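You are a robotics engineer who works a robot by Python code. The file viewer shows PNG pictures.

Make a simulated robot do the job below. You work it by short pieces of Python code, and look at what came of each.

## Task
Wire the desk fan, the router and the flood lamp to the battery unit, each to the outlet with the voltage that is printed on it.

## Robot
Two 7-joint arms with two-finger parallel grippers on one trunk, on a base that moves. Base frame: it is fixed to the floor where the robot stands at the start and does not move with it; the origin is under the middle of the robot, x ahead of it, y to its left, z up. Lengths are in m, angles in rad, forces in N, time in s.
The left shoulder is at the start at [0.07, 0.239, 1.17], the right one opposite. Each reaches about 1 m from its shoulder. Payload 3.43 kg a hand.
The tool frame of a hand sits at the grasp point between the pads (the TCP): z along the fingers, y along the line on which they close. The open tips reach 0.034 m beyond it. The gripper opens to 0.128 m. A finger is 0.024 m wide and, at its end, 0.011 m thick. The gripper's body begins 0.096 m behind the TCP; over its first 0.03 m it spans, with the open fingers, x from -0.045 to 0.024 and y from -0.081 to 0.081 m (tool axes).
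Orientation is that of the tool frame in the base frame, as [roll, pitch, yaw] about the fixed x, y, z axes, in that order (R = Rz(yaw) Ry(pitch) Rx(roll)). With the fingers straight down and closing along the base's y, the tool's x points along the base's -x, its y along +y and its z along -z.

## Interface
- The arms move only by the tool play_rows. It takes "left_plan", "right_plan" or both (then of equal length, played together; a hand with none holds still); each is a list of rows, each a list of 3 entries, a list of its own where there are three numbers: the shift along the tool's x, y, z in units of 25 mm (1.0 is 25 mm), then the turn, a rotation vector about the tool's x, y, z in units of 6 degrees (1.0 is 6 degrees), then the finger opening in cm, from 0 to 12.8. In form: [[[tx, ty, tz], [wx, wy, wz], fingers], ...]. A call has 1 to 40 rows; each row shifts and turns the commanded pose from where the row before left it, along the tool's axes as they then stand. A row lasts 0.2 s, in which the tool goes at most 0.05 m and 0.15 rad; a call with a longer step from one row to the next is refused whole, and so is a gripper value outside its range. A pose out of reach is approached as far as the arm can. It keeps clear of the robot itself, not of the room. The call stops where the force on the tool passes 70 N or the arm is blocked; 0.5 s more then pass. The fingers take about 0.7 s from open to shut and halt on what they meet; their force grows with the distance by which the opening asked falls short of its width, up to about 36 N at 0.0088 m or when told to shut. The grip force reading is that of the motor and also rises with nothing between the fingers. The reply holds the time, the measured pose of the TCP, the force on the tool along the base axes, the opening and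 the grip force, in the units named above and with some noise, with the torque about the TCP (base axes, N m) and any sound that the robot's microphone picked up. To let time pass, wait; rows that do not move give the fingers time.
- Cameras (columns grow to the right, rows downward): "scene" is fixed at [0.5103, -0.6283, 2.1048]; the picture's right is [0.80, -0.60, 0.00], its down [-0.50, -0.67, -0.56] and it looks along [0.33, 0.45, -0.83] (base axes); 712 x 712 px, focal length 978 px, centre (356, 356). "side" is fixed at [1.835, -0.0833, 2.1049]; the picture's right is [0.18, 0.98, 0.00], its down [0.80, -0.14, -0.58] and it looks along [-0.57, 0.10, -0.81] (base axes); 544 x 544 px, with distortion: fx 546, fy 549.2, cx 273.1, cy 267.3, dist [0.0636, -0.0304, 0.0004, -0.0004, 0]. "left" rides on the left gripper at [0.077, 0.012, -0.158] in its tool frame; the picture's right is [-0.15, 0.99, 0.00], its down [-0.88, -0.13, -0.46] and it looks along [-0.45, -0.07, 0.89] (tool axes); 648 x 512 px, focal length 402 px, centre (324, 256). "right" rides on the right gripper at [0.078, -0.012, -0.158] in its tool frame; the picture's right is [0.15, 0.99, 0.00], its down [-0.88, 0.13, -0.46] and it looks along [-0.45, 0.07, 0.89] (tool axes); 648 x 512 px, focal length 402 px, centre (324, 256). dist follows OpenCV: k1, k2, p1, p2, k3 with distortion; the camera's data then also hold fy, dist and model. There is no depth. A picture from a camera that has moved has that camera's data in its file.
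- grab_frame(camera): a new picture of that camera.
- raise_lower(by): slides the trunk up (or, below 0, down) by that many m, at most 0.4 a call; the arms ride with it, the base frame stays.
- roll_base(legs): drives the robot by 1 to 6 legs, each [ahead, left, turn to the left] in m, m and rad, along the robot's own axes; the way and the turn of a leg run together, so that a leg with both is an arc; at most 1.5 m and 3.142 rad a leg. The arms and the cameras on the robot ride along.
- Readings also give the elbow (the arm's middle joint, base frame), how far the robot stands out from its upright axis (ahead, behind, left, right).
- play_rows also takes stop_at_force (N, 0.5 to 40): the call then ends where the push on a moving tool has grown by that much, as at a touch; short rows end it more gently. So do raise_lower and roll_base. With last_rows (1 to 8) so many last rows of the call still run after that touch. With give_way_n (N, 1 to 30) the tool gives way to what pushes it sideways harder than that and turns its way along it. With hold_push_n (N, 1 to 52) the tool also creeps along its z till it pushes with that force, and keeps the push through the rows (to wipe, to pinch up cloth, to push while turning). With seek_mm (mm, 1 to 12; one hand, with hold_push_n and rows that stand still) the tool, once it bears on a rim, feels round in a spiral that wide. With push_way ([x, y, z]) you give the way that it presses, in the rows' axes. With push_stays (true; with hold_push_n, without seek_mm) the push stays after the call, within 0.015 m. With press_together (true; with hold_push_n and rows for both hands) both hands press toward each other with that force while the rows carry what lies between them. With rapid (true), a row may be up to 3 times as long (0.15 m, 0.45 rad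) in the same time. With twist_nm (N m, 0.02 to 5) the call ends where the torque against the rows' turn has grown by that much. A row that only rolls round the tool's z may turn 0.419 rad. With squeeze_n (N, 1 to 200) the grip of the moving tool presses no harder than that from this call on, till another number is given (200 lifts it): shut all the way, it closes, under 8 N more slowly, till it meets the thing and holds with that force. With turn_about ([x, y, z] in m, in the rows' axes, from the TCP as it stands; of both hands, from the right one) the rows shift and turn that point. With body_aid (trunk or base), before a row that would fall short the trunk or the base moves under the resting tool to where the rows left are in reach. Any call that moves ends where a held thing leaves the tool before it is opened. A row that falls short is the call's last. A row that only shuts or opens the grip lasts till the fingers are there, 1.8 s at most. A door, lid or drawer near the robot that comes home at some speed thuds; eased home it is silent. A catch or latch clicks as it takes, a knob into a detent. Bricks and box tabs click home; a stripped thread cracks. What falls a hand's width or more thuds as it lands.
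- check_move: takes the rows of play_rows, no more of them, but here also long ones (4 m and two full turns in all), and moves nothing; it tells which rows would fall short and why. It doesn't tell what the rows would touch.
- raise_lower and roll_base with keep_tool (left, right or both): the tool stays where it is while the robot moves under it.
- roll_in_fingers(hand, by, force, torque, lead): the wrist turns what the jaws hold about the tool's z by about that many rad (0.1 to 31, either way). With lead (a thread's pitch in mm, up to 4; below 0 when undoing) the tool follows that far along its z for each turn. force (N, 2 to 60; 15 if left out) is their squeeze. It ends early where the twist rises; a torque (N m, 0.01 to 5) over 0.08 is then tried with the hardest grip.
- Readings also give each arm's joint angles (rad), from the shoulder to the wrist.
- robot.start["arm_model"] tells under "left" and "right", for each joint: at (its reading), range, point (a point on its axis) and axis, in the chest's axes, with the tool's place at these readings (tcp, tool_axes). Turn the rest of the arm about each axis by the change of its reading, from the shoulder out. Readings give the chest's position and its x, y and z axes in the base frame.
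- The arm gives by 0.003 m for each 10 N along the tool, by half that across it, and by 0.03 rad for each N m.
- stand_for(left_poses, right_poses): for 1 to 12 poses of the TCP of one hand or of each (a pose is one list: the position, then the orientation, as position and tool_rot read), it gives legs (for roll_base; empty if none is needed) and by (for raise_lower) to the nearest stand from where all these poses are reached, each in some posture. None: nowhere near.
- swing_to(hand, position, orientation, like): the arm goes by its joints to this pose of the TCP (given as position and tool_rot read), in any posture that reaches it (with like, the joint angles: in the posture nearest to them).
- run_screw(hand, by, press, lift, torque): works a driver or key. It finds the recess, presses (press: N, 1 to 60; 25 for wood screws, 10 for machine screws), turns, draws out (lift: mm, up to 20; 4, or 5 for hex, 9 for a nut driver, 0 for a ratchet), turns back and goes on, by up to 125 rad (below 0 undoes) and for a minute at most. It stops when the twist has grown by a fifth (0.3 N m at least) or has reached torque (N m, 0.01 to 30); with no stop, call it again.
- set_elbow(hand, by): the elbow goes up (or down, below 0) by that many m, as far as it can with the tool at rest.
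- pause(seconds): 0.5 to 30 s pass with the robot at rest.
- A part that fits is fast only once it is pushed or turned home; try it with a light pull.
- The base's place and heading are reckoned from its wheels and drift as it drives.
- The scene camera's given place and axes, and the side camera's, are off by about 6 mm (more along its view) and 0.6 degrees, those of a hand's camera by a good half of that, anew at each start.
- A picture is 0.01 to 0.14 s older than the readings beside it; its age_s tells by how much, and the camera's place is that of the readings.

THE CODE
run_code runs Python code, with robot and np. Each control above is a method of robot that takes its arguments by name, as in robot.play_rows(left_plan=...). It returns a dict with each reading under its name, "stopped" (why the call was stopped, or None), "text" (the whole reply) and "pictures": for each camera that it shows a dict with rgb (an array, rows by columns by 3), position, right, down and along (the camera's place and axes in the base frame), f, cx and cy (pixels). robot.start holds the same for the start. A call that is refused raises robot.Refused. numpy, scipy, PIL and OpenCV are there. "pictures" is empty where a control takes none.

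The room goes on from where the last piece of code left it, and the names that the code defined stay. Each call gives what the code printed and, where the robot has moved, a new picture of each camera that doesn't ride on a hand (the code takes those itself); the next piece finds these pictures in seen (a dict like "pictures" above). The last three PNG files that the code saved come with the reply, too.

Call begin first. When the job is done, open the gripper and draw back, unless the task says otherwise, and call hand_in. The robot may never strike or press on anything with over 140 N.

Request:
begin()

```text
The code runs in /workdir/runs/start0.
time_s: 0.0
left_position: [0.6695, 0.3196, 1.2106]
left_tool_rot: [3.142, -0.001, -3.139]
left_ft_force: [0.1, 0.0, -0.3]
left_ft_torque: [0.0, 0.01, 0.0]
left_opening: 0.128
left_grasp_force: 0.1
left_joint angles: [1.927, 0.661, -1.41, 1.251, -1.408, 2.012, -2.491]
left_elbow: [0.4031, 0.4784, 1.3008]
right_position: [0.5114, -0.1076, 1.2512]
right_tool_rot: [-3.141, -0.002, -3.141]
right_ft_force: [-0.3, -0.2, 0.2]
right_ft_torque: [0.0, -0.03, 0.03]
right_opening: 0.1282
right_grasp_force: 0.1
right_joint angles: [2.183, 0.492, -1.538, 1.709, 2.159, -1.798, 1.297]
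right_elbow: [0.3918, -0.4122, 1.3974]
trunk travel left (down, up): [-0.65, 0.29]
robot x, y, heading: [0.0017, -0.0006, -0.0]
stands out: [0.727, 0.299, 0.556, 0.48]
chest position: [0.005, 0.0006, 1.1695]
chest axes: [[1.0, 0.0, -0.0043], [0.0, 1.0, -0.0006], [0.0043, 0.0006, 1.0]]
at 0 s; pictures: scene, side
```

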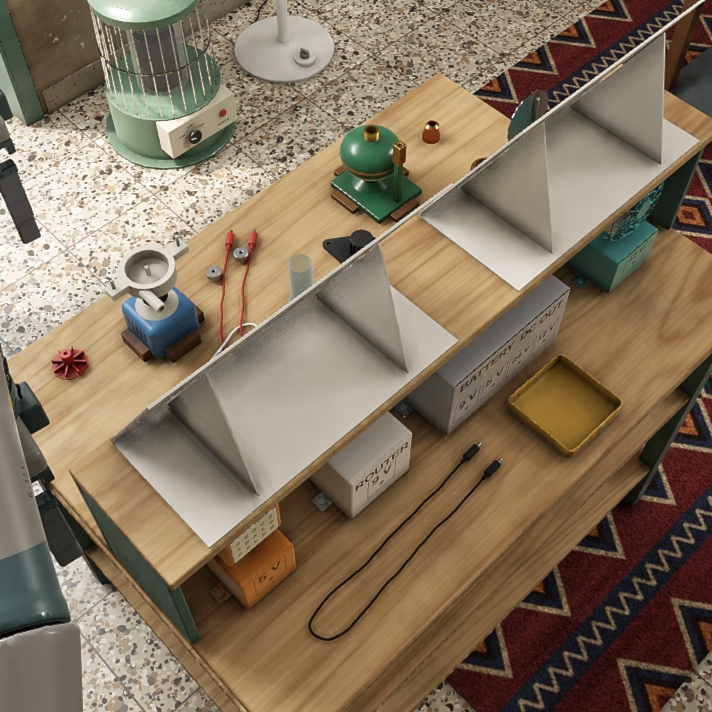

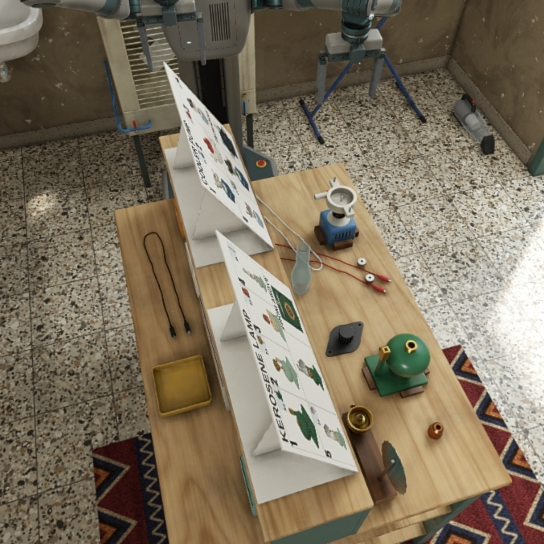

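```python
from PIL import Image
import cv2, json
print(robot.start.keys())
print({k:v for k,v in robot.start.items() if k not in ('pictures','text')})
def save(name, rgb, scale=1):
    im=Image.fromarray(np.asarray(rgb).astype(np.uint8))
    if scale!=1: im=im.resize((int(im.width*scale),int(im.height*scale)),Image.LANCZOS)
    im.save(name)
for c in ['left','right']:
    r=robot.grab_frame(camera=c)
    p=r['pictures'][c]
    print({k:v for k,v in p.items() if k!='rgb'})
    save(c+'.png',p['rgb'],1.5)
p=robot.start['pictures']['scene']
print({k:v for k,v in p.items() if k!='rgb'})
save('scene.png',p['rgb'][150:712,150:712],2.5)
print([m for m in dir(robot) if not m.startswith('_')])
```

```text
dict_keys(['stopped', 'text', 'time_s', 'left_position', 'left_tool_rot', 'left_ft_force', 'left_ft_torque', 'left_opening', 'left_grasp_force', 'left_joint angles', 'left_elbow', 'right_position', 'right_tool_rot', 'right_ft_force', 'right_ft_torque', 'right_opening', 'right_grasp_force', 'right_joint angles', 'right_elbow', 'trunk travel left (down, up)', 'robot x, y, heading', 'stands out', 'chest position', 'chest axes', 'pictures', 'arm_model'])
{'stopped': None, 'time_s': 0.0, 'left_position': [0.6695, 0.3196, 1.2106], 'left_tool_rot': [3.142, -0.001, -3.139], 'left_ft_force': [0.1, 0.0, -0.3], 'left_ft_torque': [0.0, 0.01, 0.0], 'left_opening': 0.128, 'left_grasp_force': 0.1, 'left_joint angles': [1.927, 0.661, -1.41, 1.251, -1.408, 2.012, -2.491], 'left_elbow': [0.4031, 0.4784, 1.3008], 'right_position': [0.5114, -0.1076, 1.2512], 'right_tool_rot': [-3.141, -0.002, -3.141], 'right_ft_force': [-0.3, -0.2, 0.2], 'right_ft_torque': [0.0, -0.03, 0.03], 'right_opening': 0.1282, 'right_grasp_force': 0.1, 'right_joint angles': [2.183, 0.492, -1.538, 1.709, 2.159, -1.798, 1.297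], 'right_elbow': [0.3918, -0.4122, 1.3974], 'trunk travel left (down, up)': [-0.65, 0.29], 'robot x, y, heading': [0.0017, -0.0006, -0.0], 'stands out': [0.727, 0.299, 0.556, 0.48], 'chest position': [0.005, 0.0006, 1.1695], 'chest axes': [[1.0, 0.0, -0.0043], [0.0, 1.0, -0.0006], [0.0043, 0.0006, 1.0]], 'arm_model': {'left': {'at': [1.92754, 0.66131, -1.41058, 1.25123, -1.40848, 2.01202, -2.49128], 'range': [[-1.15192, 2.96706], [-0.40143, 2.56563], [-2.56563, 2.56563], [0.03491, 2.51327], [-2.86234, 2.86234], [-2.00713, 2.00713], [-3.00197, 3.00197]], 'point': [[0.0649, 0.1626, 0.0007], [0.0649, 0.2388, 0.0008], [0.1598, 0.3177, 0.0367], [0.3979, 0.4764, 0.1322], [0.4927, 0.4445, 0.1837], [0.6568, 0.3193, 0.2827], [0.6572, 0.3193, 0.2277]], 'axis': [[0.0, -1.0, -0.0006], [-0.3533, -0.0005, 0.9355], [-0.7383, -0.614, -0.2791], [0.4404, -0.1254, -0.889], [-0.7169, 0.547, -0.4324], [0.6046, 0.7965, 0.0053], [-0.0079, -0.0007, 1.0]], 'slides': [False, False, False, False, False, False, False], 'tcp': [0.6587, 0.3194, 0.0467], 'tool_axes': [[-1.0, -0.001, -0.0079], [-0.001, 1.0, 0.0007], [0.0079, 0.0007, -1.0]]}, 'right': {'at': [2.18341, 0.49148, -1.53764, 1.70885, 2.15915, -1.79804, 1.29608], 'range': [[-1.15192, 2.96706], [-0.40143, 2.56563], [-2.56563, 2.56563], [0.03491, 2.51327], [-2.86234, 2.86234], [-2.00713, 2.00713], [-3.00197, 3.00197]], 'point': [[0.0649, -0.164, 0.0006], [0.0649, -0.2401, 0.0005], [0.1573, -0.3008, 0.066], [0.3849, -0.4136, 0.2287], [0.4381, -0.324, 0.271], [0.4983, -0.1093, 0.3231], [0.4987, -0.1093, 0.2681]], 'axis': [[0.0, -1.0, -0.0006], [0.5785, 0.0005, -0.8157], [0.7191, -0.4722, 0.5098], [-0.591, -0.0297, 0.8061], [0.263, 0.9376, 0.2274], [0.9624, -0.2716, 0.0071], [0.0074, 0.0002, -1.0]], 'slides': [False, False, False, False, False, False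, False], 'tcp': [0.5001, -0.1093, 0.0871], 'tool_axes': [[-1.0, 0.0004, -0.0074], [0.0004, 1.0, 0.0002], [0.0074, 0.0002, -1.0]]}}}
{'position': array([0.5901, 0.3324, 1.3683]), 'right': array([0.1449, 0.9895, 0.0013]), 'down': array([ 0.8806, -0.1295,  0.4558]), 'along': array([ 0.4512, -0.0649, -0.89  ]), 'f': 401.5, 'cx': 324.0, 'cy': 256.0, 'age_s': 0.027}
{'position': array([ 0.433 , -0.1205,  1.4096]), 'right': array([-0.146 ,  0.9893, -0.0016]), 'down': array([0.8808, 0.1306, 0.4552]), 'along': array([ 0.4505,  0.0651, -0.8904]), 'f': 401.5, 'cx': 324.0, 'cy': 256.0, 'age_s': 0.031}
{'position': array([ 0.5103, -0.6283,  2.1048]), 'right': array([ 0.8019, -0.5974,  0.    ]), 'down': array([-0.497 , -0.6671, -0.555 ]), 'along': array([ 0.3316,  0.445 , -0.8319]), 'f': 978.1, 'cx': 356.0, 'cy': 356.0, 'age_s': 0.076}
['Refused', 'start']
at 0 s; pictures: left.png, right.png, scene.png
```

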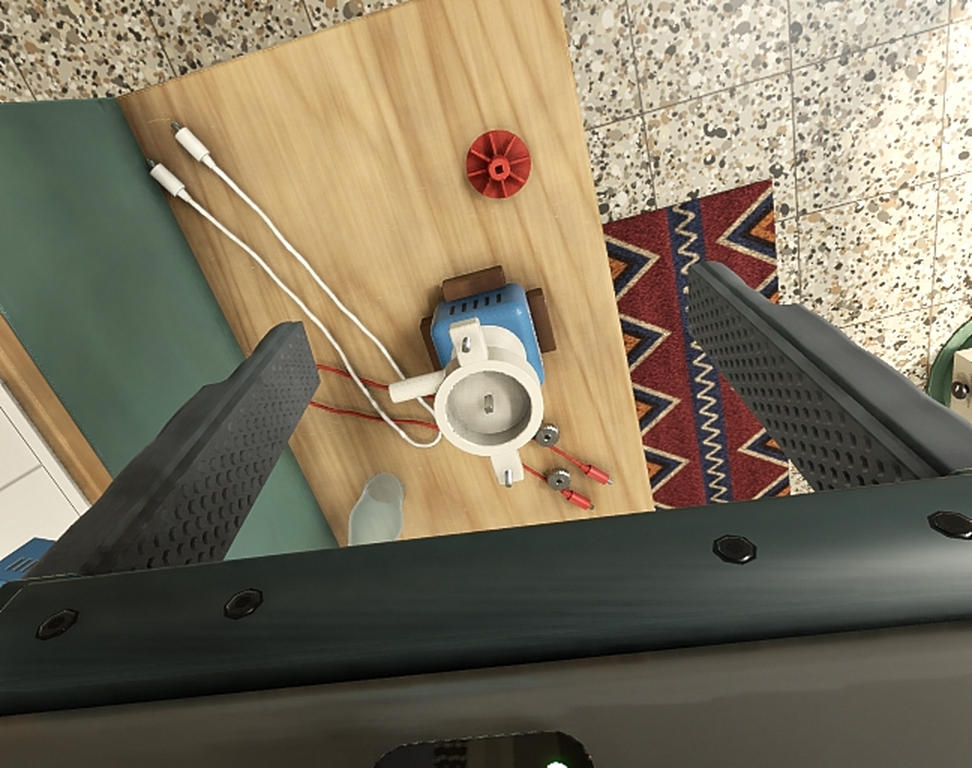

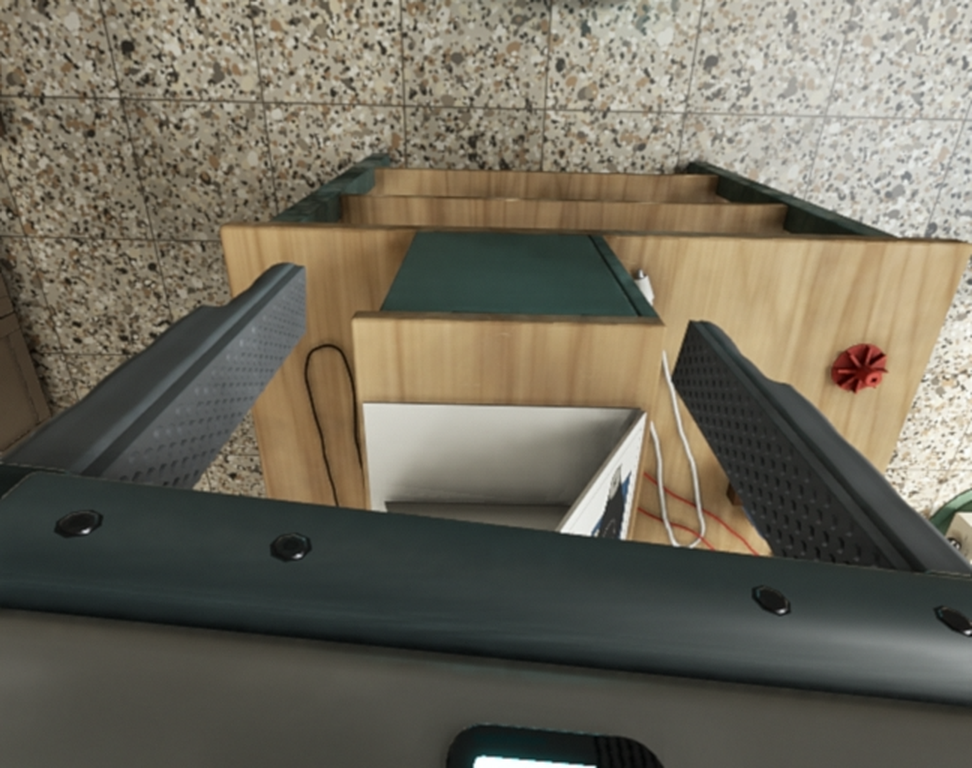

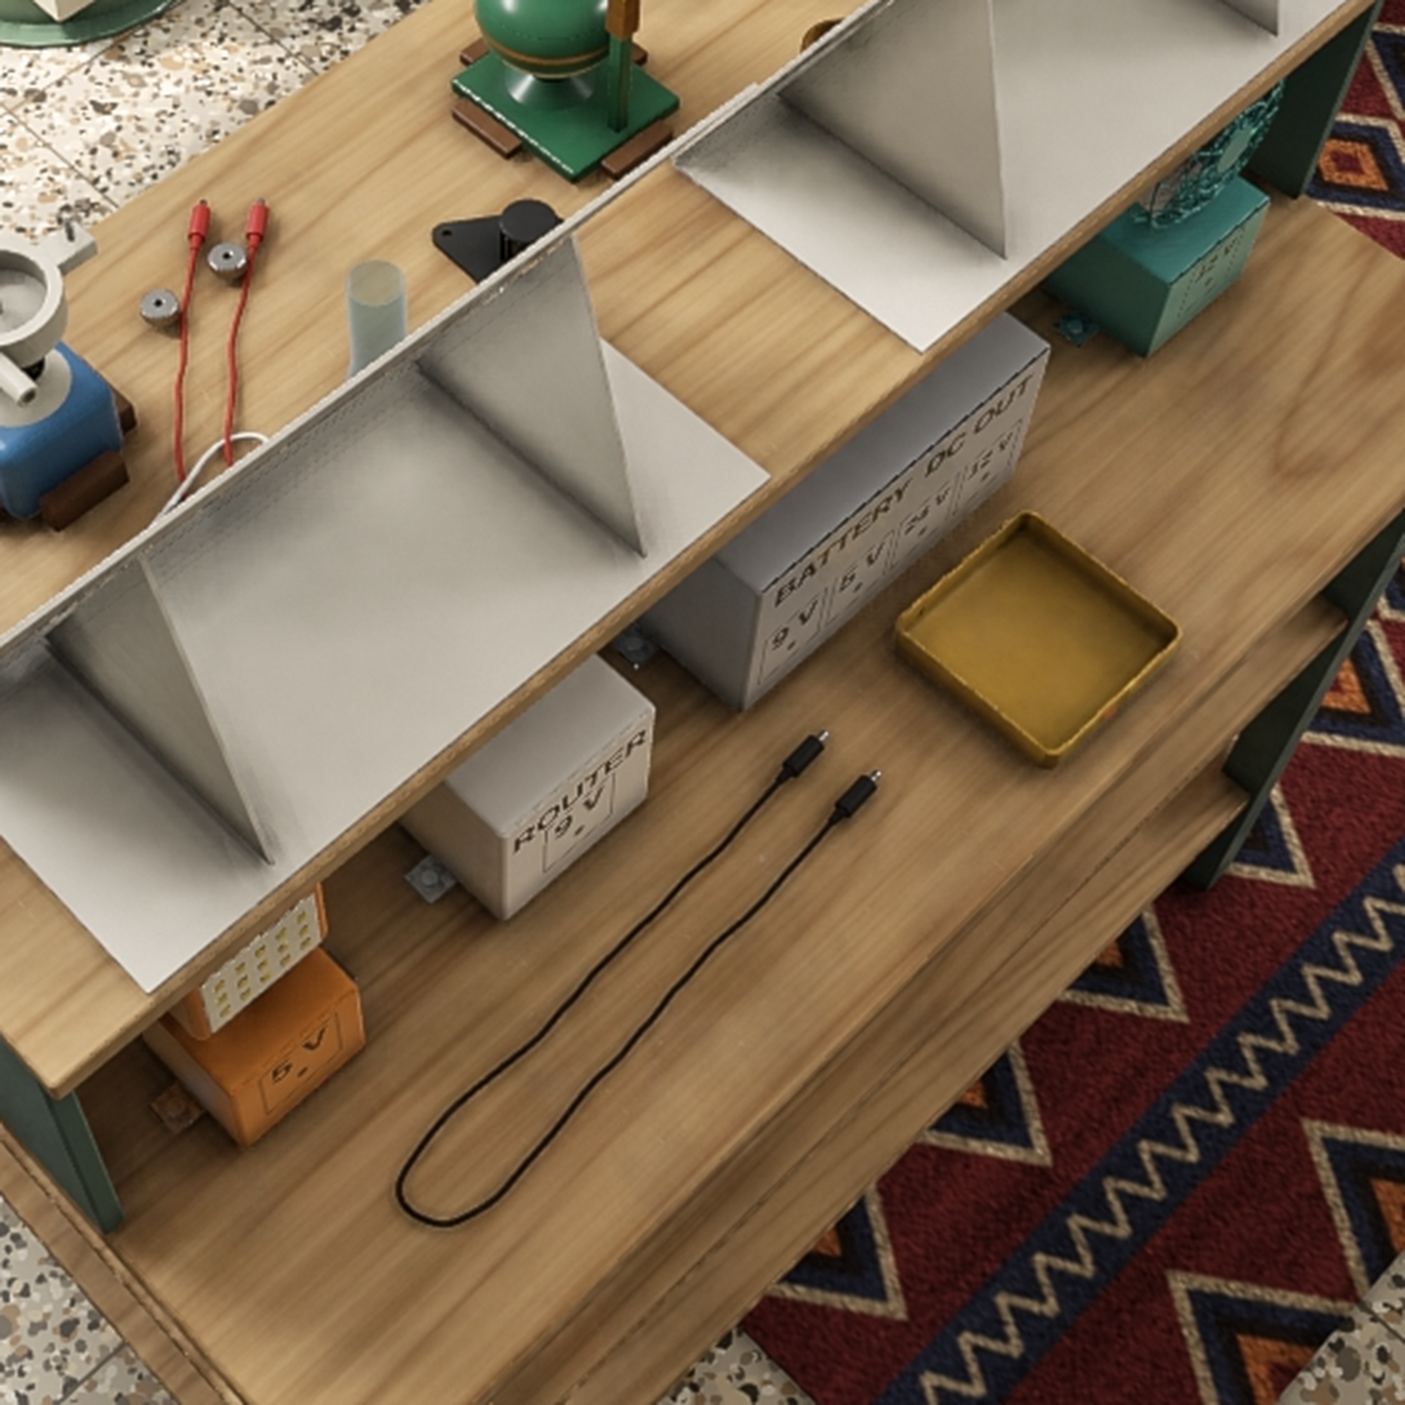

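```python
from scipy.spatial.transform import Rotation as Rot
from PIL import ImageDraw
np.set_printoptions(precision=4,suppress=True,linewidth=160)
def Kd(p):
    K=np.array([[p['f'],0,p['cx']],[0,p.get('fy',p['f']),p['cy']],[0,0,1.]])
    return K,np.array(p.get('dist',[0,0,0,0,0]),float)
def Rc(p): return np.array([p['right'],p['down'],p['along']],float).T
def ray(p,u,v):
    K,d=Kd(p)
    x=cv2.undistortPoints(np.array([[[u,v]]],float),K,d)[0,0]
    r=Rc(p)@np.array([x[0],x[1],1.]); return np.array(p['position'],float),r/np.linalg.norm(r)
def onz(p,u,v,z,ax=2):
    o,r=ray(p,u,v); return o+r*(z-o[ax])/r[ax]
def proj(p,X):
    K,d=Kd(p); X=np.atleast_2d(X).astype(float)
    Xc=(X-p['position'])@Rc(p)
    uv=cv2.projectPoints(Xc,np.zeros(3),np.zeros(3),K,d)[0][:,0]
    return uv if len(uv)>1 else uv[0]
def tri(obs):
    A=np.zeros((3,3));b=np.zeros(3);rs=[]
    for p,u,v in obs:
        o,r=ray(p,u,v);M=np.eye(3)-np.outer(r,r);A+=M;b+=M@o;rs.append((o,M))
    X=np.linalg.solve(A,b)
    return X,np.array([np.linalg.norm(M@(X-o)) for o,M in rs])
def crop(name,p,u0,v0,u1,v1,s=4,grid=10,marks=None,gain=1.0):
    rgb=p['rgb'] if isinstance(p,dict) else p
    im=Image.fromarray(np.clip(np.asarray(rgb)*gain,0,255).astype(np.uint8)).crop((u0,v0,u1,v1)).resize(((u1-u0)*s,(v1-v0)*s),Image.BICUBIC)
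    d=ImageDraw.Draw(im)
    if grid:
        for u in range((u0//grid+1)*grid,u1,grid):
            x=(u-u0+0.5)*s; d.line([x,0,x,8],fill=(0,255,255)); d.text((x+2,8),str(u),fill=(0,255,255))
        for v in range((v0//grid+1)*grid,v1,grid):
            y=(v-v0+0.5)*s; d.line([0,y,8,y],fill=(0,255,255)); d.text((10,y-5),str(v),fill=(0,255,255))
    if marks is not None:
        for m in np.atleast_2d(marks):
            x=(m[0]-u0+0.5)*s;y=(m[1]-v0+0.5)*s
            d.line([x-7,y,x+7,y],fill=(255,0,255));d.line([x,y-7,x,y+7],fill=(255,0,255))
    if name: im.save(name)
    return im
S0=robot.start['pictures']['scene'];D0=robot.start['pictures']['side']
print({k:v for k,v in D0.items() if k!='rgb'})
L0=robot.grab_frame(camera='left')['pictures']['left'];R0=robot.grab_frame(camera='right')['pictures']['right']
print('black plug1',tri([(S0,471,451),(D0,187,327)]))
print('black plug2',tri([(S0,492,468),(D0,172,331)]))
print('corner far left',tri([(S0,443,73),(D0,511,483)]))
print('red plug1',tri([(S0,230,240),(D0,382,277),(L0,596/1.5,474/1.5)]))
print('red plug2',tri([(S0,252,239),(D0,378,288),(L0,577/1.5,499/1.5)]))
print('impeller',tri([(S0,70,361),(R0,862/1.5,369/1.5),(L0,499/1.5,165/1.5)]))
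print('near right corner',tri([(D0,116,210),(R0,222/1.5,226/1.5)]))
print('shelf near right corner',tri([(S0,174,587),(D0,160,137),(R0,354/1.5,319/1.5)]))
crop('a.png',D0,100,130,440,470,4,20)
crop('b.png',S0,180,200,360,380,6,10)
```

```text
{'position': array([ 1.835 , -0.0833,  2.1049]), 'right': array([0.1753, 0.9845, 0.    ]), 'down': array([ 0.8001, -0.1424, -0.5827]), 'along': array([-0.5737,  0.1021, -0.8127]), 'f': 546.0, 'cx': 273.1, 'cy': 267.3, 'fy': 549.2, 'dist': array([ 0.0636, -0.0304,  0.0004, -0.0004,  0.    ]), 'model': 'radial', 'age_s': 0.039}
black plug1 (array([ 1.0672, -0.1789,  0.8031]), array([0.0064, 0.0064]))
black plug2 (array([ 1.0732, -0.2196,  0.8044]), array([0.0063, 0.0063]))
corner far left (array([1.5901, 0.5209, 0.7789]), array([0.0049, 0.0049]))
red plug1 (array([1.0028, 0.3923, 0.8032]), array([0.0044, 0.0077, 0.0079]))
red plug2 (array([1.0357, 0.3701, 0.8025]), array([0.0058, 0.0077, 0.0066]))
impeller (array([0.6597, 0.3344, 0.8032]), array([0.0023, 0.0013, 0.0022]))
near right corner (array([ 0.6054, -0.3679,  0.7954]), array([0.0021, 0.0021]))
shelf near right corner (array([ 0.5825, -0.1875,  1.0446]), array([0.0019, 0.0013, 0.0028]))
at 0 s; pictures: a.png, b.png
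```

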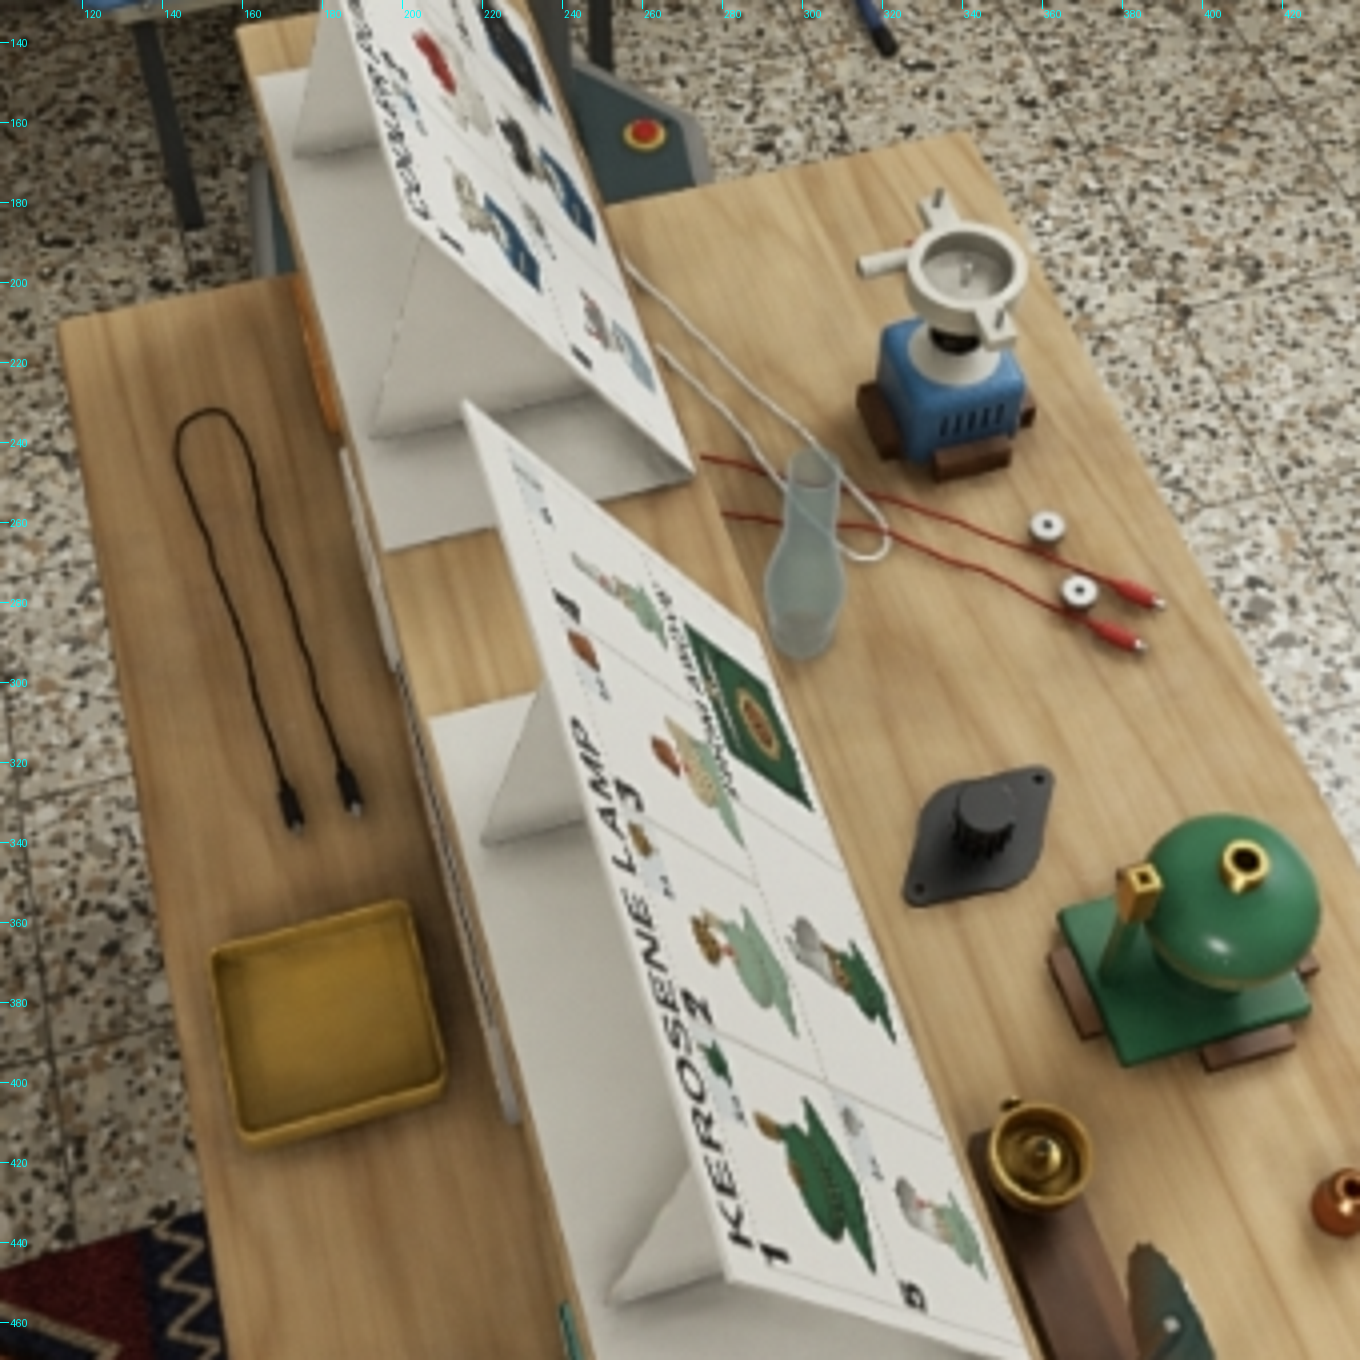

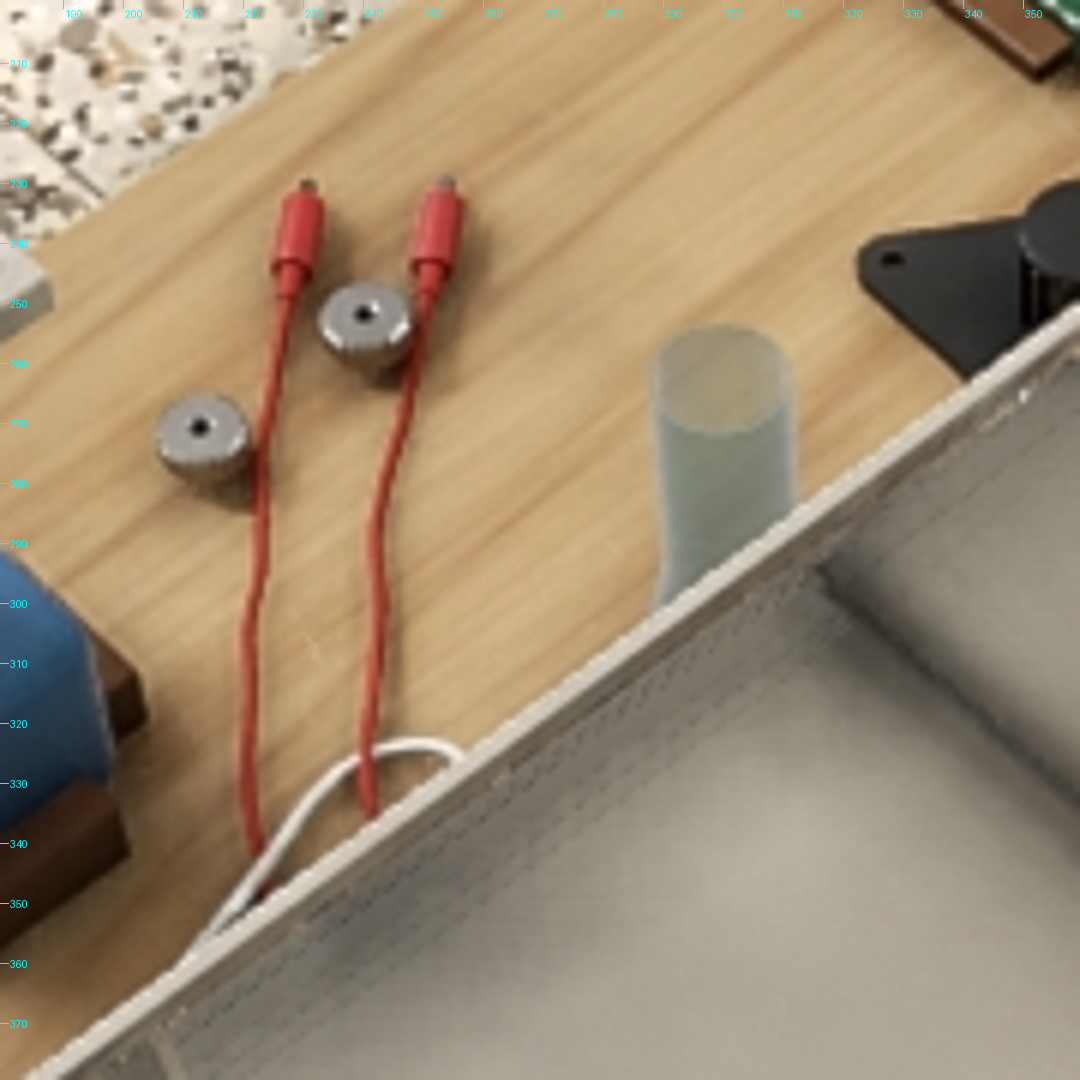

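```python
ST=dict(robot.start)
def upd(r):
    for k,v in r.items():
        if k not in('pictures',): ST[k]=v
    return r
def pose(h): return np.array(ST[h+'_position'],float),Rot.from_euler('xyz',ST[h+'_tool_rot']).as_matrix()
def grab(c):
    r=robot.grab_frame(camera=c); upd(r); return r['pictures'][c]
def ortho(p,z,x0,x1,y0,y1,res=0.001):
    xs=np.arange(x0,x1,res);ys=np.arange(y1,y0,-res)
    X,Y=np.meshgrid(xs,ys);P=np.stack([X.ravel(),Y.ravel(),np.full(X.size,z)],1)
    uv=proj(p,P).reshape(X.shape+(2,)).astype(np.float32)
    bad=((P-p['position'])@np.array(p['along'])<0.01).reshape(X.shape); uv[bad]=-10
    im=Image.fromarray(cv2.remap(np.asarray(p['rgb']).astype(np.uint8),uv[...,0],uv[...,1],cv2.INTER_CUBIC))
    d=ImageDraw.Draw(im); st=0.1 if x1-x0>0.6 else (0.05 if x1-x0>0.25 else 0.01)
    if x1-x0>2.1: st=0.25
    for x in np.arange(np.ceil(x0/st)*st,x1,st):
        d.text(((x-x0)/res+2,0),'%.2f'%x,fill=(0,255,255))
        for y in np.arange(np.ceil(y0/st)*st,y1,st):
            a,b=(x-x0)/res,(y1-y)/res; d.line([a-3,b,a+3,b],fill=(0,255,255));d.line([a,b-3,a,b+3],fill=(0,255,255))
    for y in np.arange(np.ceil(y0/st)*st,y1,st): d.text((0,(y1-y)/res),'%.2f'%y,fill=(0,255,255))
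    return im
ortho(S0,0.795,0.5,1.9,-0.45,0.6).save('a.png')
ortho(D0,0.795,0.5,1.9,-0.45,0.6).save('b.png')
ortho(L0,0.795,0.5,1.2,-0.05,0.55,0.0006).save('c.png')
print(list(robot.grab_frame(camera='left').keys()))
```

```text
['stopped', 'text', 'taken', 'pictures']
at 0 s; pictures: a.png, b.png, c.png
```

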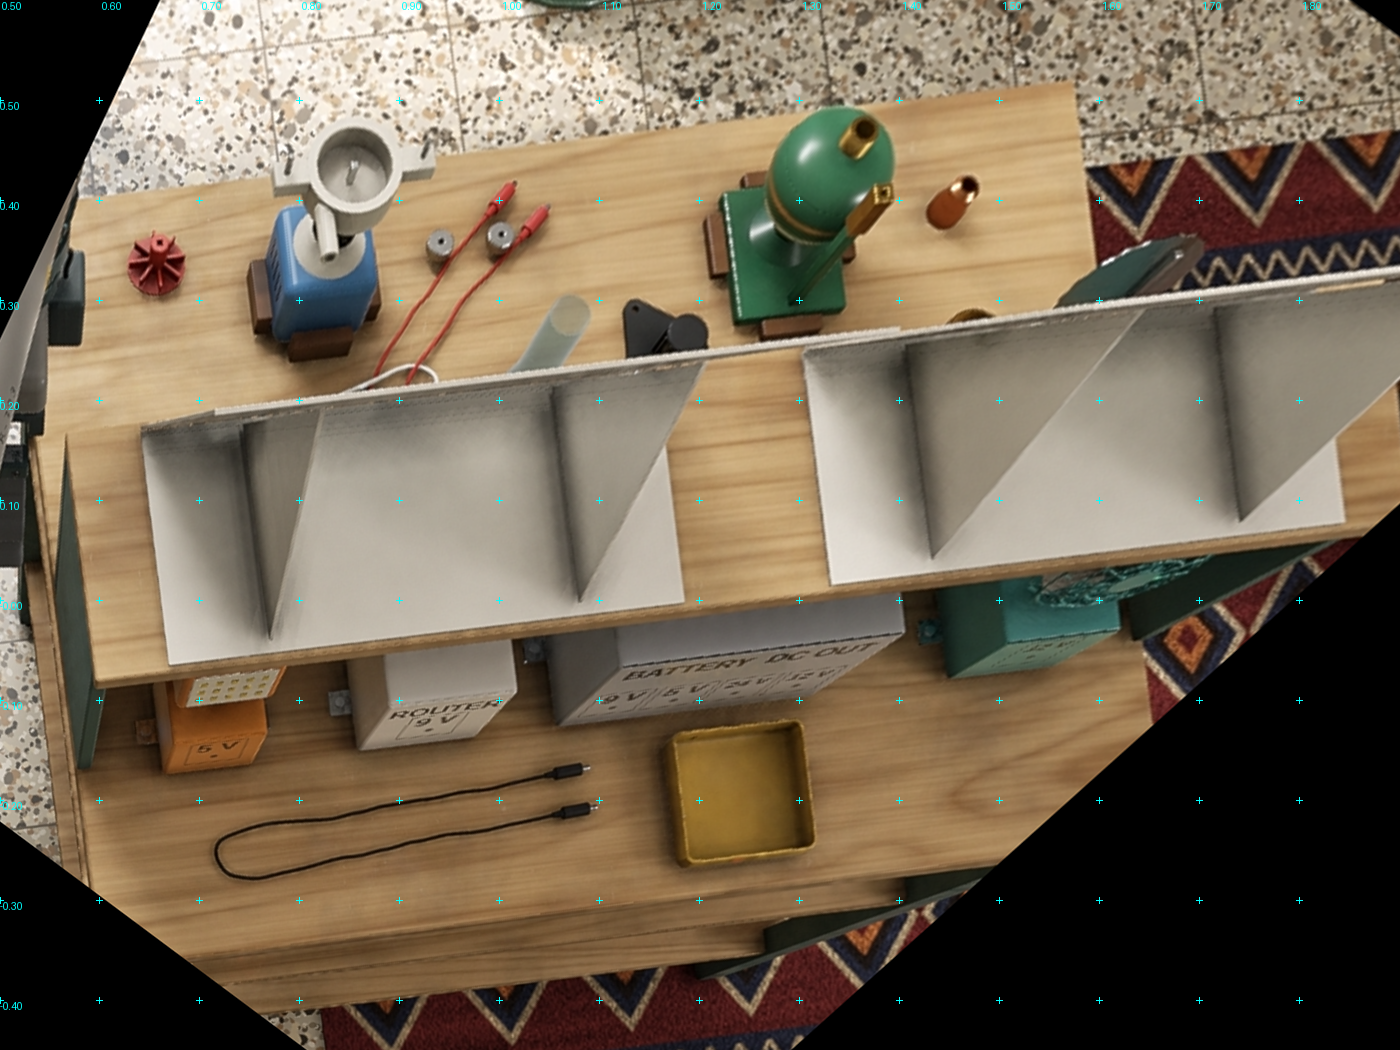

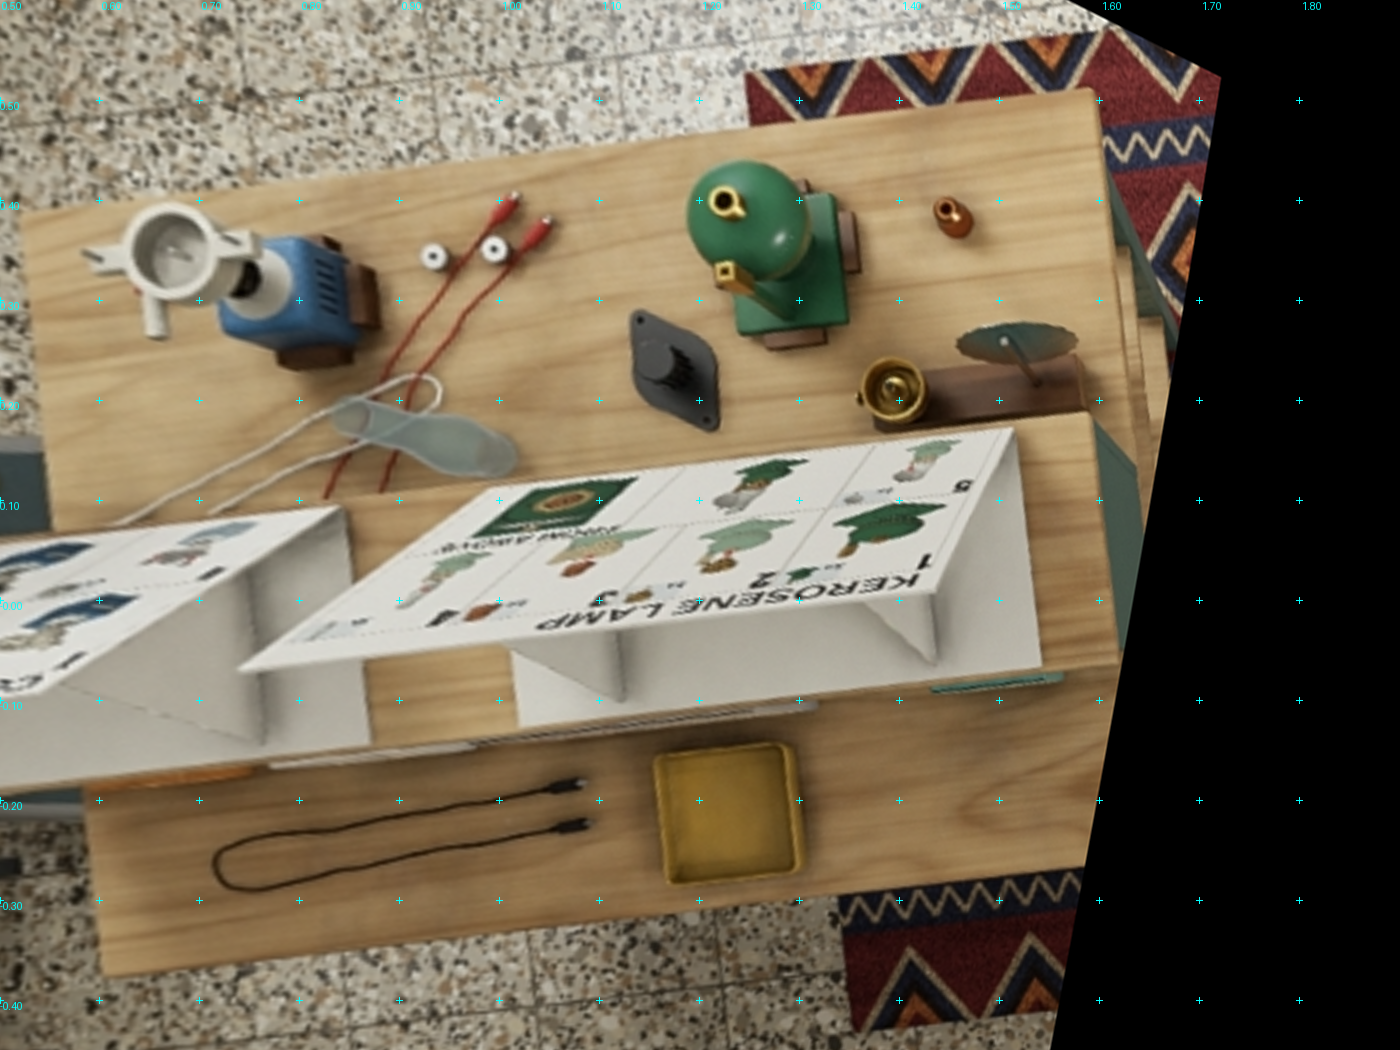

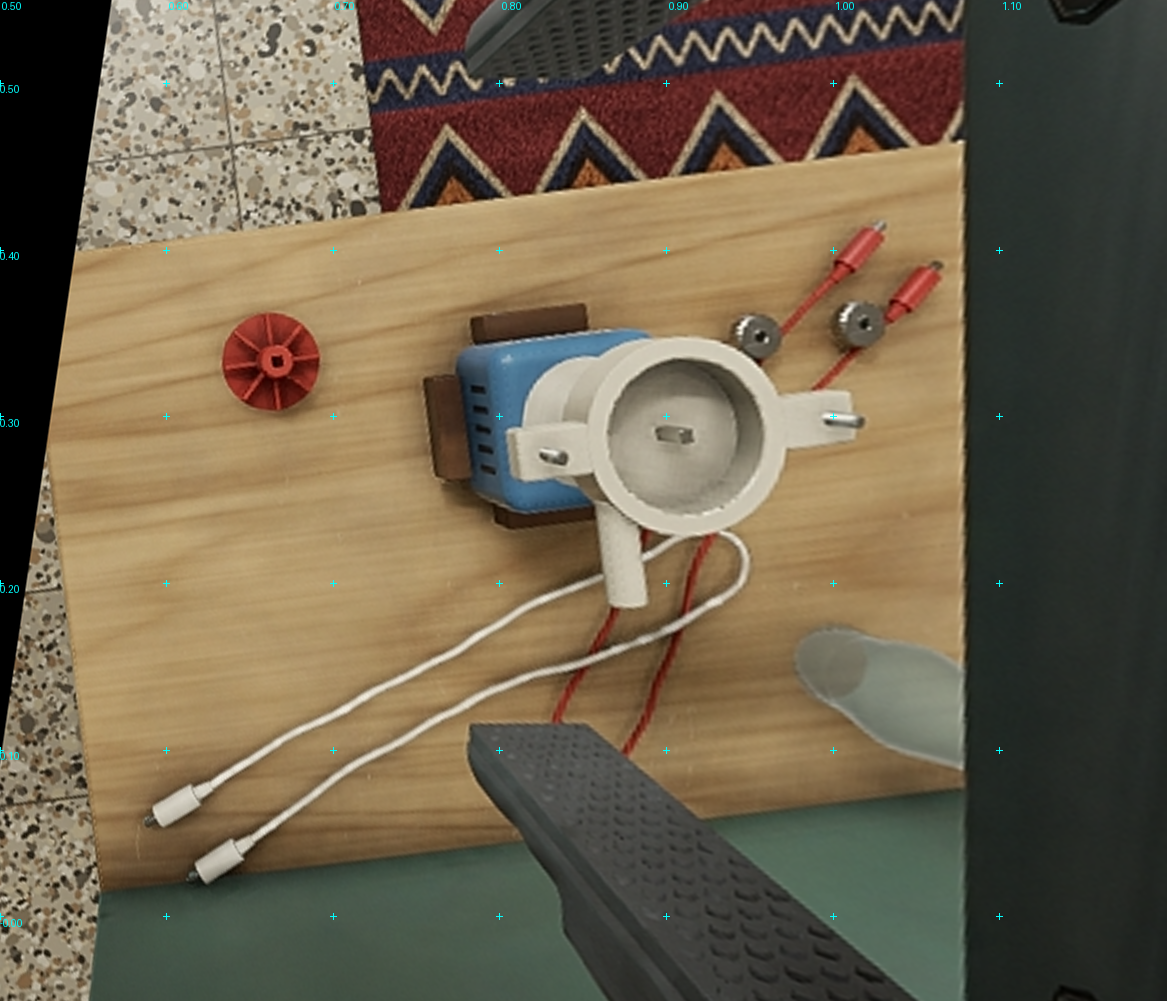

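```python
def Rz(a): return Rot.from_euler('z',a).as_matrix()
def Ry(a): return Rot.from_euler('y',a).as_matrix()
def Rx(a): return Rot.from_euler('x',a).as_matrix()
D=np.deg2rad
def Rtool(yaw,pitch,roll=0):
    # fingers point along heading yaw, pitch below horizontal (90deg = straight down); camera on top / on the heading side
    z=np.array([np.cos(yaw)*np.cos(pitch),np.sin(yaw)*np.cos(pitch),-np.sin(pitch)])
    x=np.array([np.cos(yaw)*np.sin(pitch),np.sin(yaw)*np.sin(pitch),np.cos(pitch)])
    return np.array([x,np.cross(z,x),z]).T@Rz(roll)
GRIP={'left':12.8,'right':12.8}
def seg(p0,R0,p1,R1,n):
    rv=Rot.from_matrix(R0.T@R1).as_rotvec()
    return [(p0+(p1-p0)*i/n,R0@Rot.from_rotvec(rv*i/n).as_matrix()) for i in range(1,n+1)]
def path(p0,R0,wps,step=0.03,rstep=0.1):
    out=[]
    for p1,R1 in wps:
        p1=p0 if p1 is None else np.array(p1,float); R1=R0 if R1 is None else R1
        n=int(max(1,np.ceil(np.linalg.norm(p1-p0)/step),np.ceil(Rot.from_matrix(R0.T@R1).magnitude()/rstep)))
        out+=seg(p0,R0,p1,R1,n);p0,R0=p1,R1
    return out
def torows(p0,R0,pts,g):
    rows=[]
    for p1,R1 in pts:
        rows.append([(R0.T@(p1-p0)/0.025).tolist(),(Rot.from_matrix(R0.T@R1).as_rotvec()/D(6)).tolist(),float(g)]);p0,R0=p1,R1
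    return rows
def rep(r,h=None):
    for hh in ([h] if h else ['left','right']):
        print(hh,'pos',r[hh+'_position'],'rot',r[hh+'_tool_rot'],'F',r[hh+'_ft_force'],'T',r[hh+'_ft_torque'],'open',r[hh+'_opening'],'gf',r[hh+'_grasp_force'],'elb',r[hh+'_elbow'])
    std=('time_s','left_','right_','trunk travel','robot x','stands out','chest ')
    ex=[l for l in r['text'].split('\n') if not l.startswith(std)]
    print('  t',r.get('time_s'),'stopped',r['stopped'],ex)
def go(h,wps,step=0.03,rstep=0.1,g=None,quiet=False,**kw):
    if g is not None: GRIP[h]=g
    p0,R0=pose(h); rows=torows(p0,R0,path(p0,R0,wps,step,rstep),GRIP[h])
    for i in range(0,len(rows),40):
        r=upd(robot.play_rows(**{h+'_plan':rows[i:i+40]},**kw))
        if r['stopped']: break
    if not quiet or r['stopped']: rep(r,h)
    return r
def chk(h,wps,step=0.1,rstep=0.3):
    p0,R0=pose(h); rows=torows(p0,R0,path(p0,R0,wps,step,rstep),GRIP[h])
    r=robot.check_move(**{h+'_plan':rows}); print(len(rows),'rows:',r['text']); return r
def grip(h,g,n=1,**kw):
    GRIP[h]=g; r=upd(robot.play_rows(**{h+'_plan':[[[0,0,0],[0,0,0],float(g)]]*n},**kw)); rep(r,h); return r
print(Rtool(D(180),D(90)), pose('left')[1])
Rv=Rtool(D(180),D(90+22))
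wps=[([0.86,0.27,1.17],Rv)]
chk('left',wps)
```

```text
[[-1.  0. -0.]
 [ 0.  1.  0.]
 [ 0.  0. -1.]] [[-1.     -0.0026 -0.001 ]
 [-0.0026  1.     -0.0004]
 [ 0.001  -0.0004 -1.    ]]
3 rows: every row is in reach
at 0 s; pictures: scene, side
```

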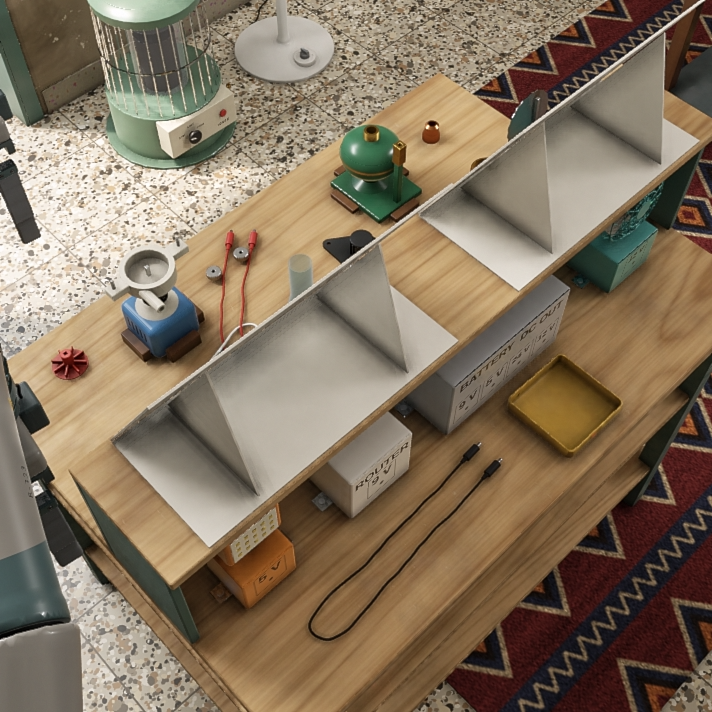

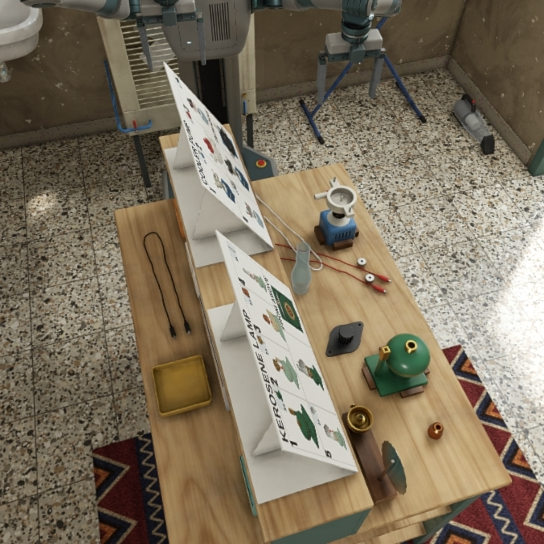

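```python
print('pump top',tri([(S0,147,269),(D0,341,196),(L0,488/1.5,404/1.5)]))
print('chimney top',tri([(S0,300,263),(D0,303,246)]))
print('card1 top near',tri([(S0,159,398),(D0,164,63)]), 'card1 top far',tri([(S0,377,238),(D0,203,184)]))
print('nut1',tri([(S0,212.3,270.3),(D0,360.8,260.2)]),'nut2',tri([(S0,239.6,251.4),(D0,369.2,276.8)]))
wps=[([0.72,0.32,1.21],Rtool(D(270),D(90))),([0.85,0.27,1.15],Rtool(D(355),D(72)))]
chk('left',wps)
r=go('left',wps,rstep=0.14)
print(r['left_joint angles'])
L1=grab('left');save('a.png',L1['rgb'],2)
```

```text
pump top (array([0.813 , 0.2986, 0.9567]), array([0.0027, 0.0036, 0.0042]))
chimney top (array([0.9894, 0.1484, 0.9848]), array([0.0029, 0.0029]))
card1 top near (array([ 0.6471, -0.1357,  1.3185]), array([0.0005, 0.0005])) card1 top far (array([ 0.9722, -0.0716,  1.2461]), array([0.0171, 0.0171]))
nut1 (array([0.9368, 0.3432, 0.8093]), array([0.0054, 0.0054])) nut2 (array([0.997 , 0.3519, 0.8074]), array([0.0054, 0.0054]))
12 rows: every row is in reach
left pos [0.8491, 0.2716, 1.1505] rot [-3.139, -0.313, -0.091] F [-0.7, -0.4, -0.2] T [0.01, 0.01, -0.02] open 0.128 gf 0.0 elb [0.4525, 0.3668, 1.3201]
  t 5.2 stopped None ["left joints allow a turn about the tool's z of: [3.142, -2.793]"]
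[1.976, 0.379, -1.911, 0.787, -1.269, 1.405, 0.283]
at 5 s; pictures: scene, side, a.png
```

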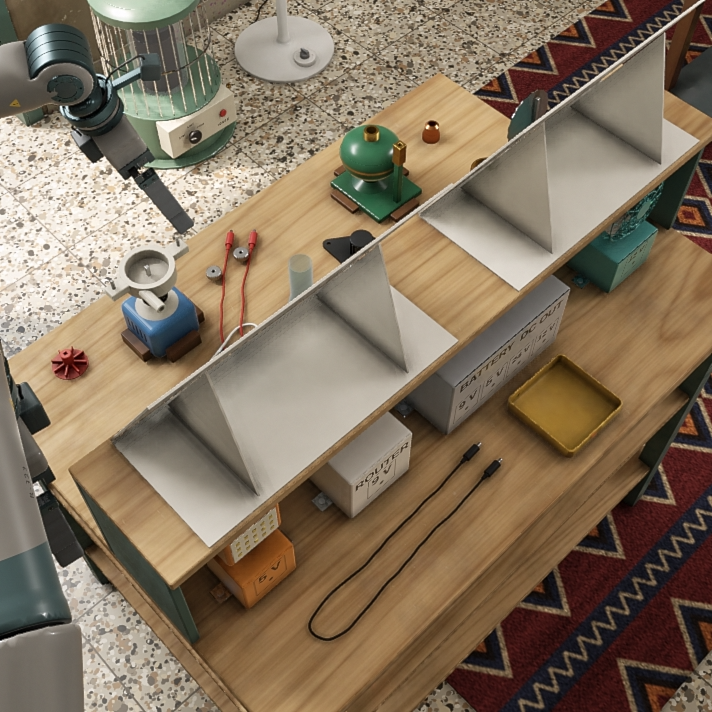

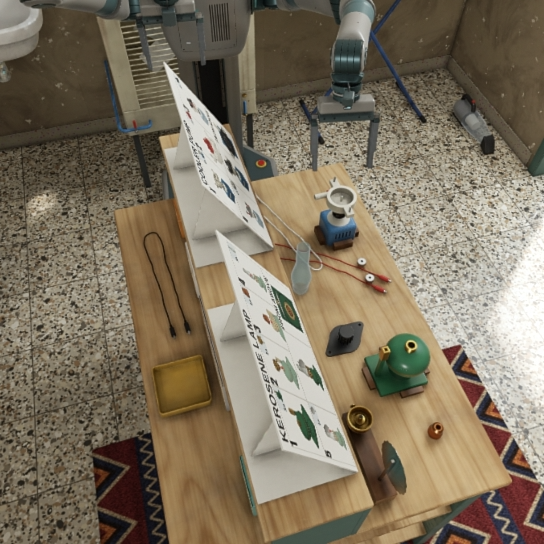

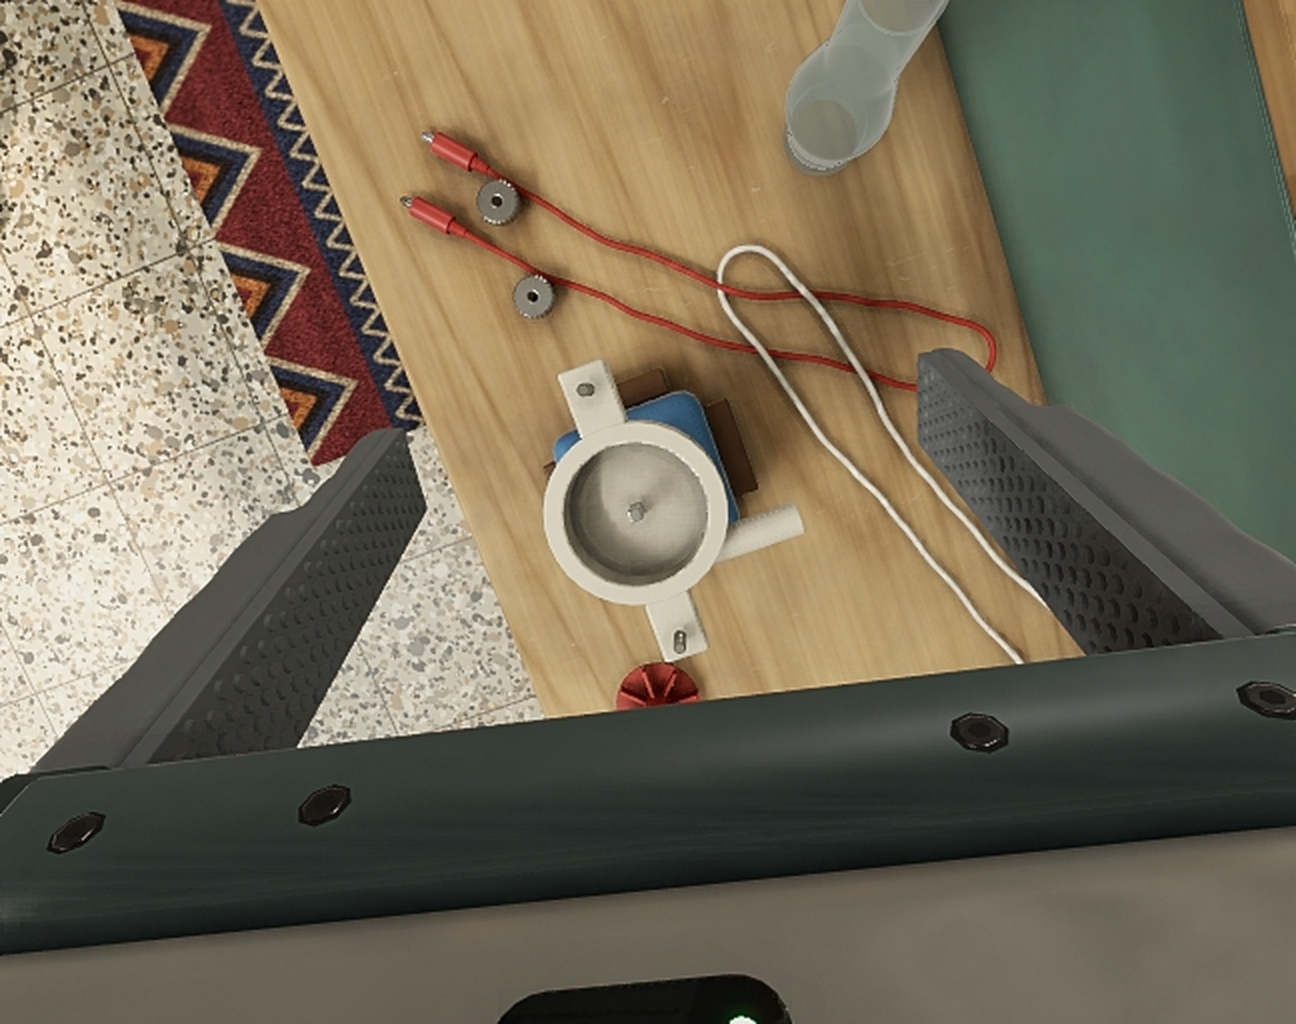

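```python
crop('a.png',L1,340,110,470,210,9,10)
crop('b.png',L1,190,55,310,170,9,10)
print('nut1',tri([(S0,212.3,270.3),(D0,360.8,260.2),(L1,266,148)]),tri([(L0,547/1.5,434/1.5),(L1,266,148)]))
print('nut2',tri([(S0,239.6,251.4),(D0,369.2,276.8),(L1,248.5,100.3)]),tri([(L0,559/1.5,478/1.5),(L1,248.5,100.3)]))
print('plugs',tri([(L0,596/1.5,474/1.5),(L1,430/2,215/2)]),tri([(L0,577/1.5,499/1.5),(L1,453/2,152/2)]))
ortho(L1,0.793,0.7,1.1,0.0,0.48,0.0004).save('c.png')
```

```text
nut1 (array([0.9401, 0.34  , 0.8133]), array([0.0082, 0.0038, 0.005 ])) (array([0.9476, 0.3443, 0.8003]), array([0.0047, 0.0047]))
nut2 (array([1.0003, 0.3477, 0.8126]), array([0.0087, 0.0038, 0.0055])) (array([1.0099, 0.3519, 0.7985]), array([0.005, 0.005]))
plugs (array([1.0121, 0.3956, 0.7965]), array([0.0042, 0.0042])) (array([1.0453, 0.3712, 0.7959]), array([0.0042, 0.0042]))
at 5 s; pictures: a.png, b.png, c.png
```

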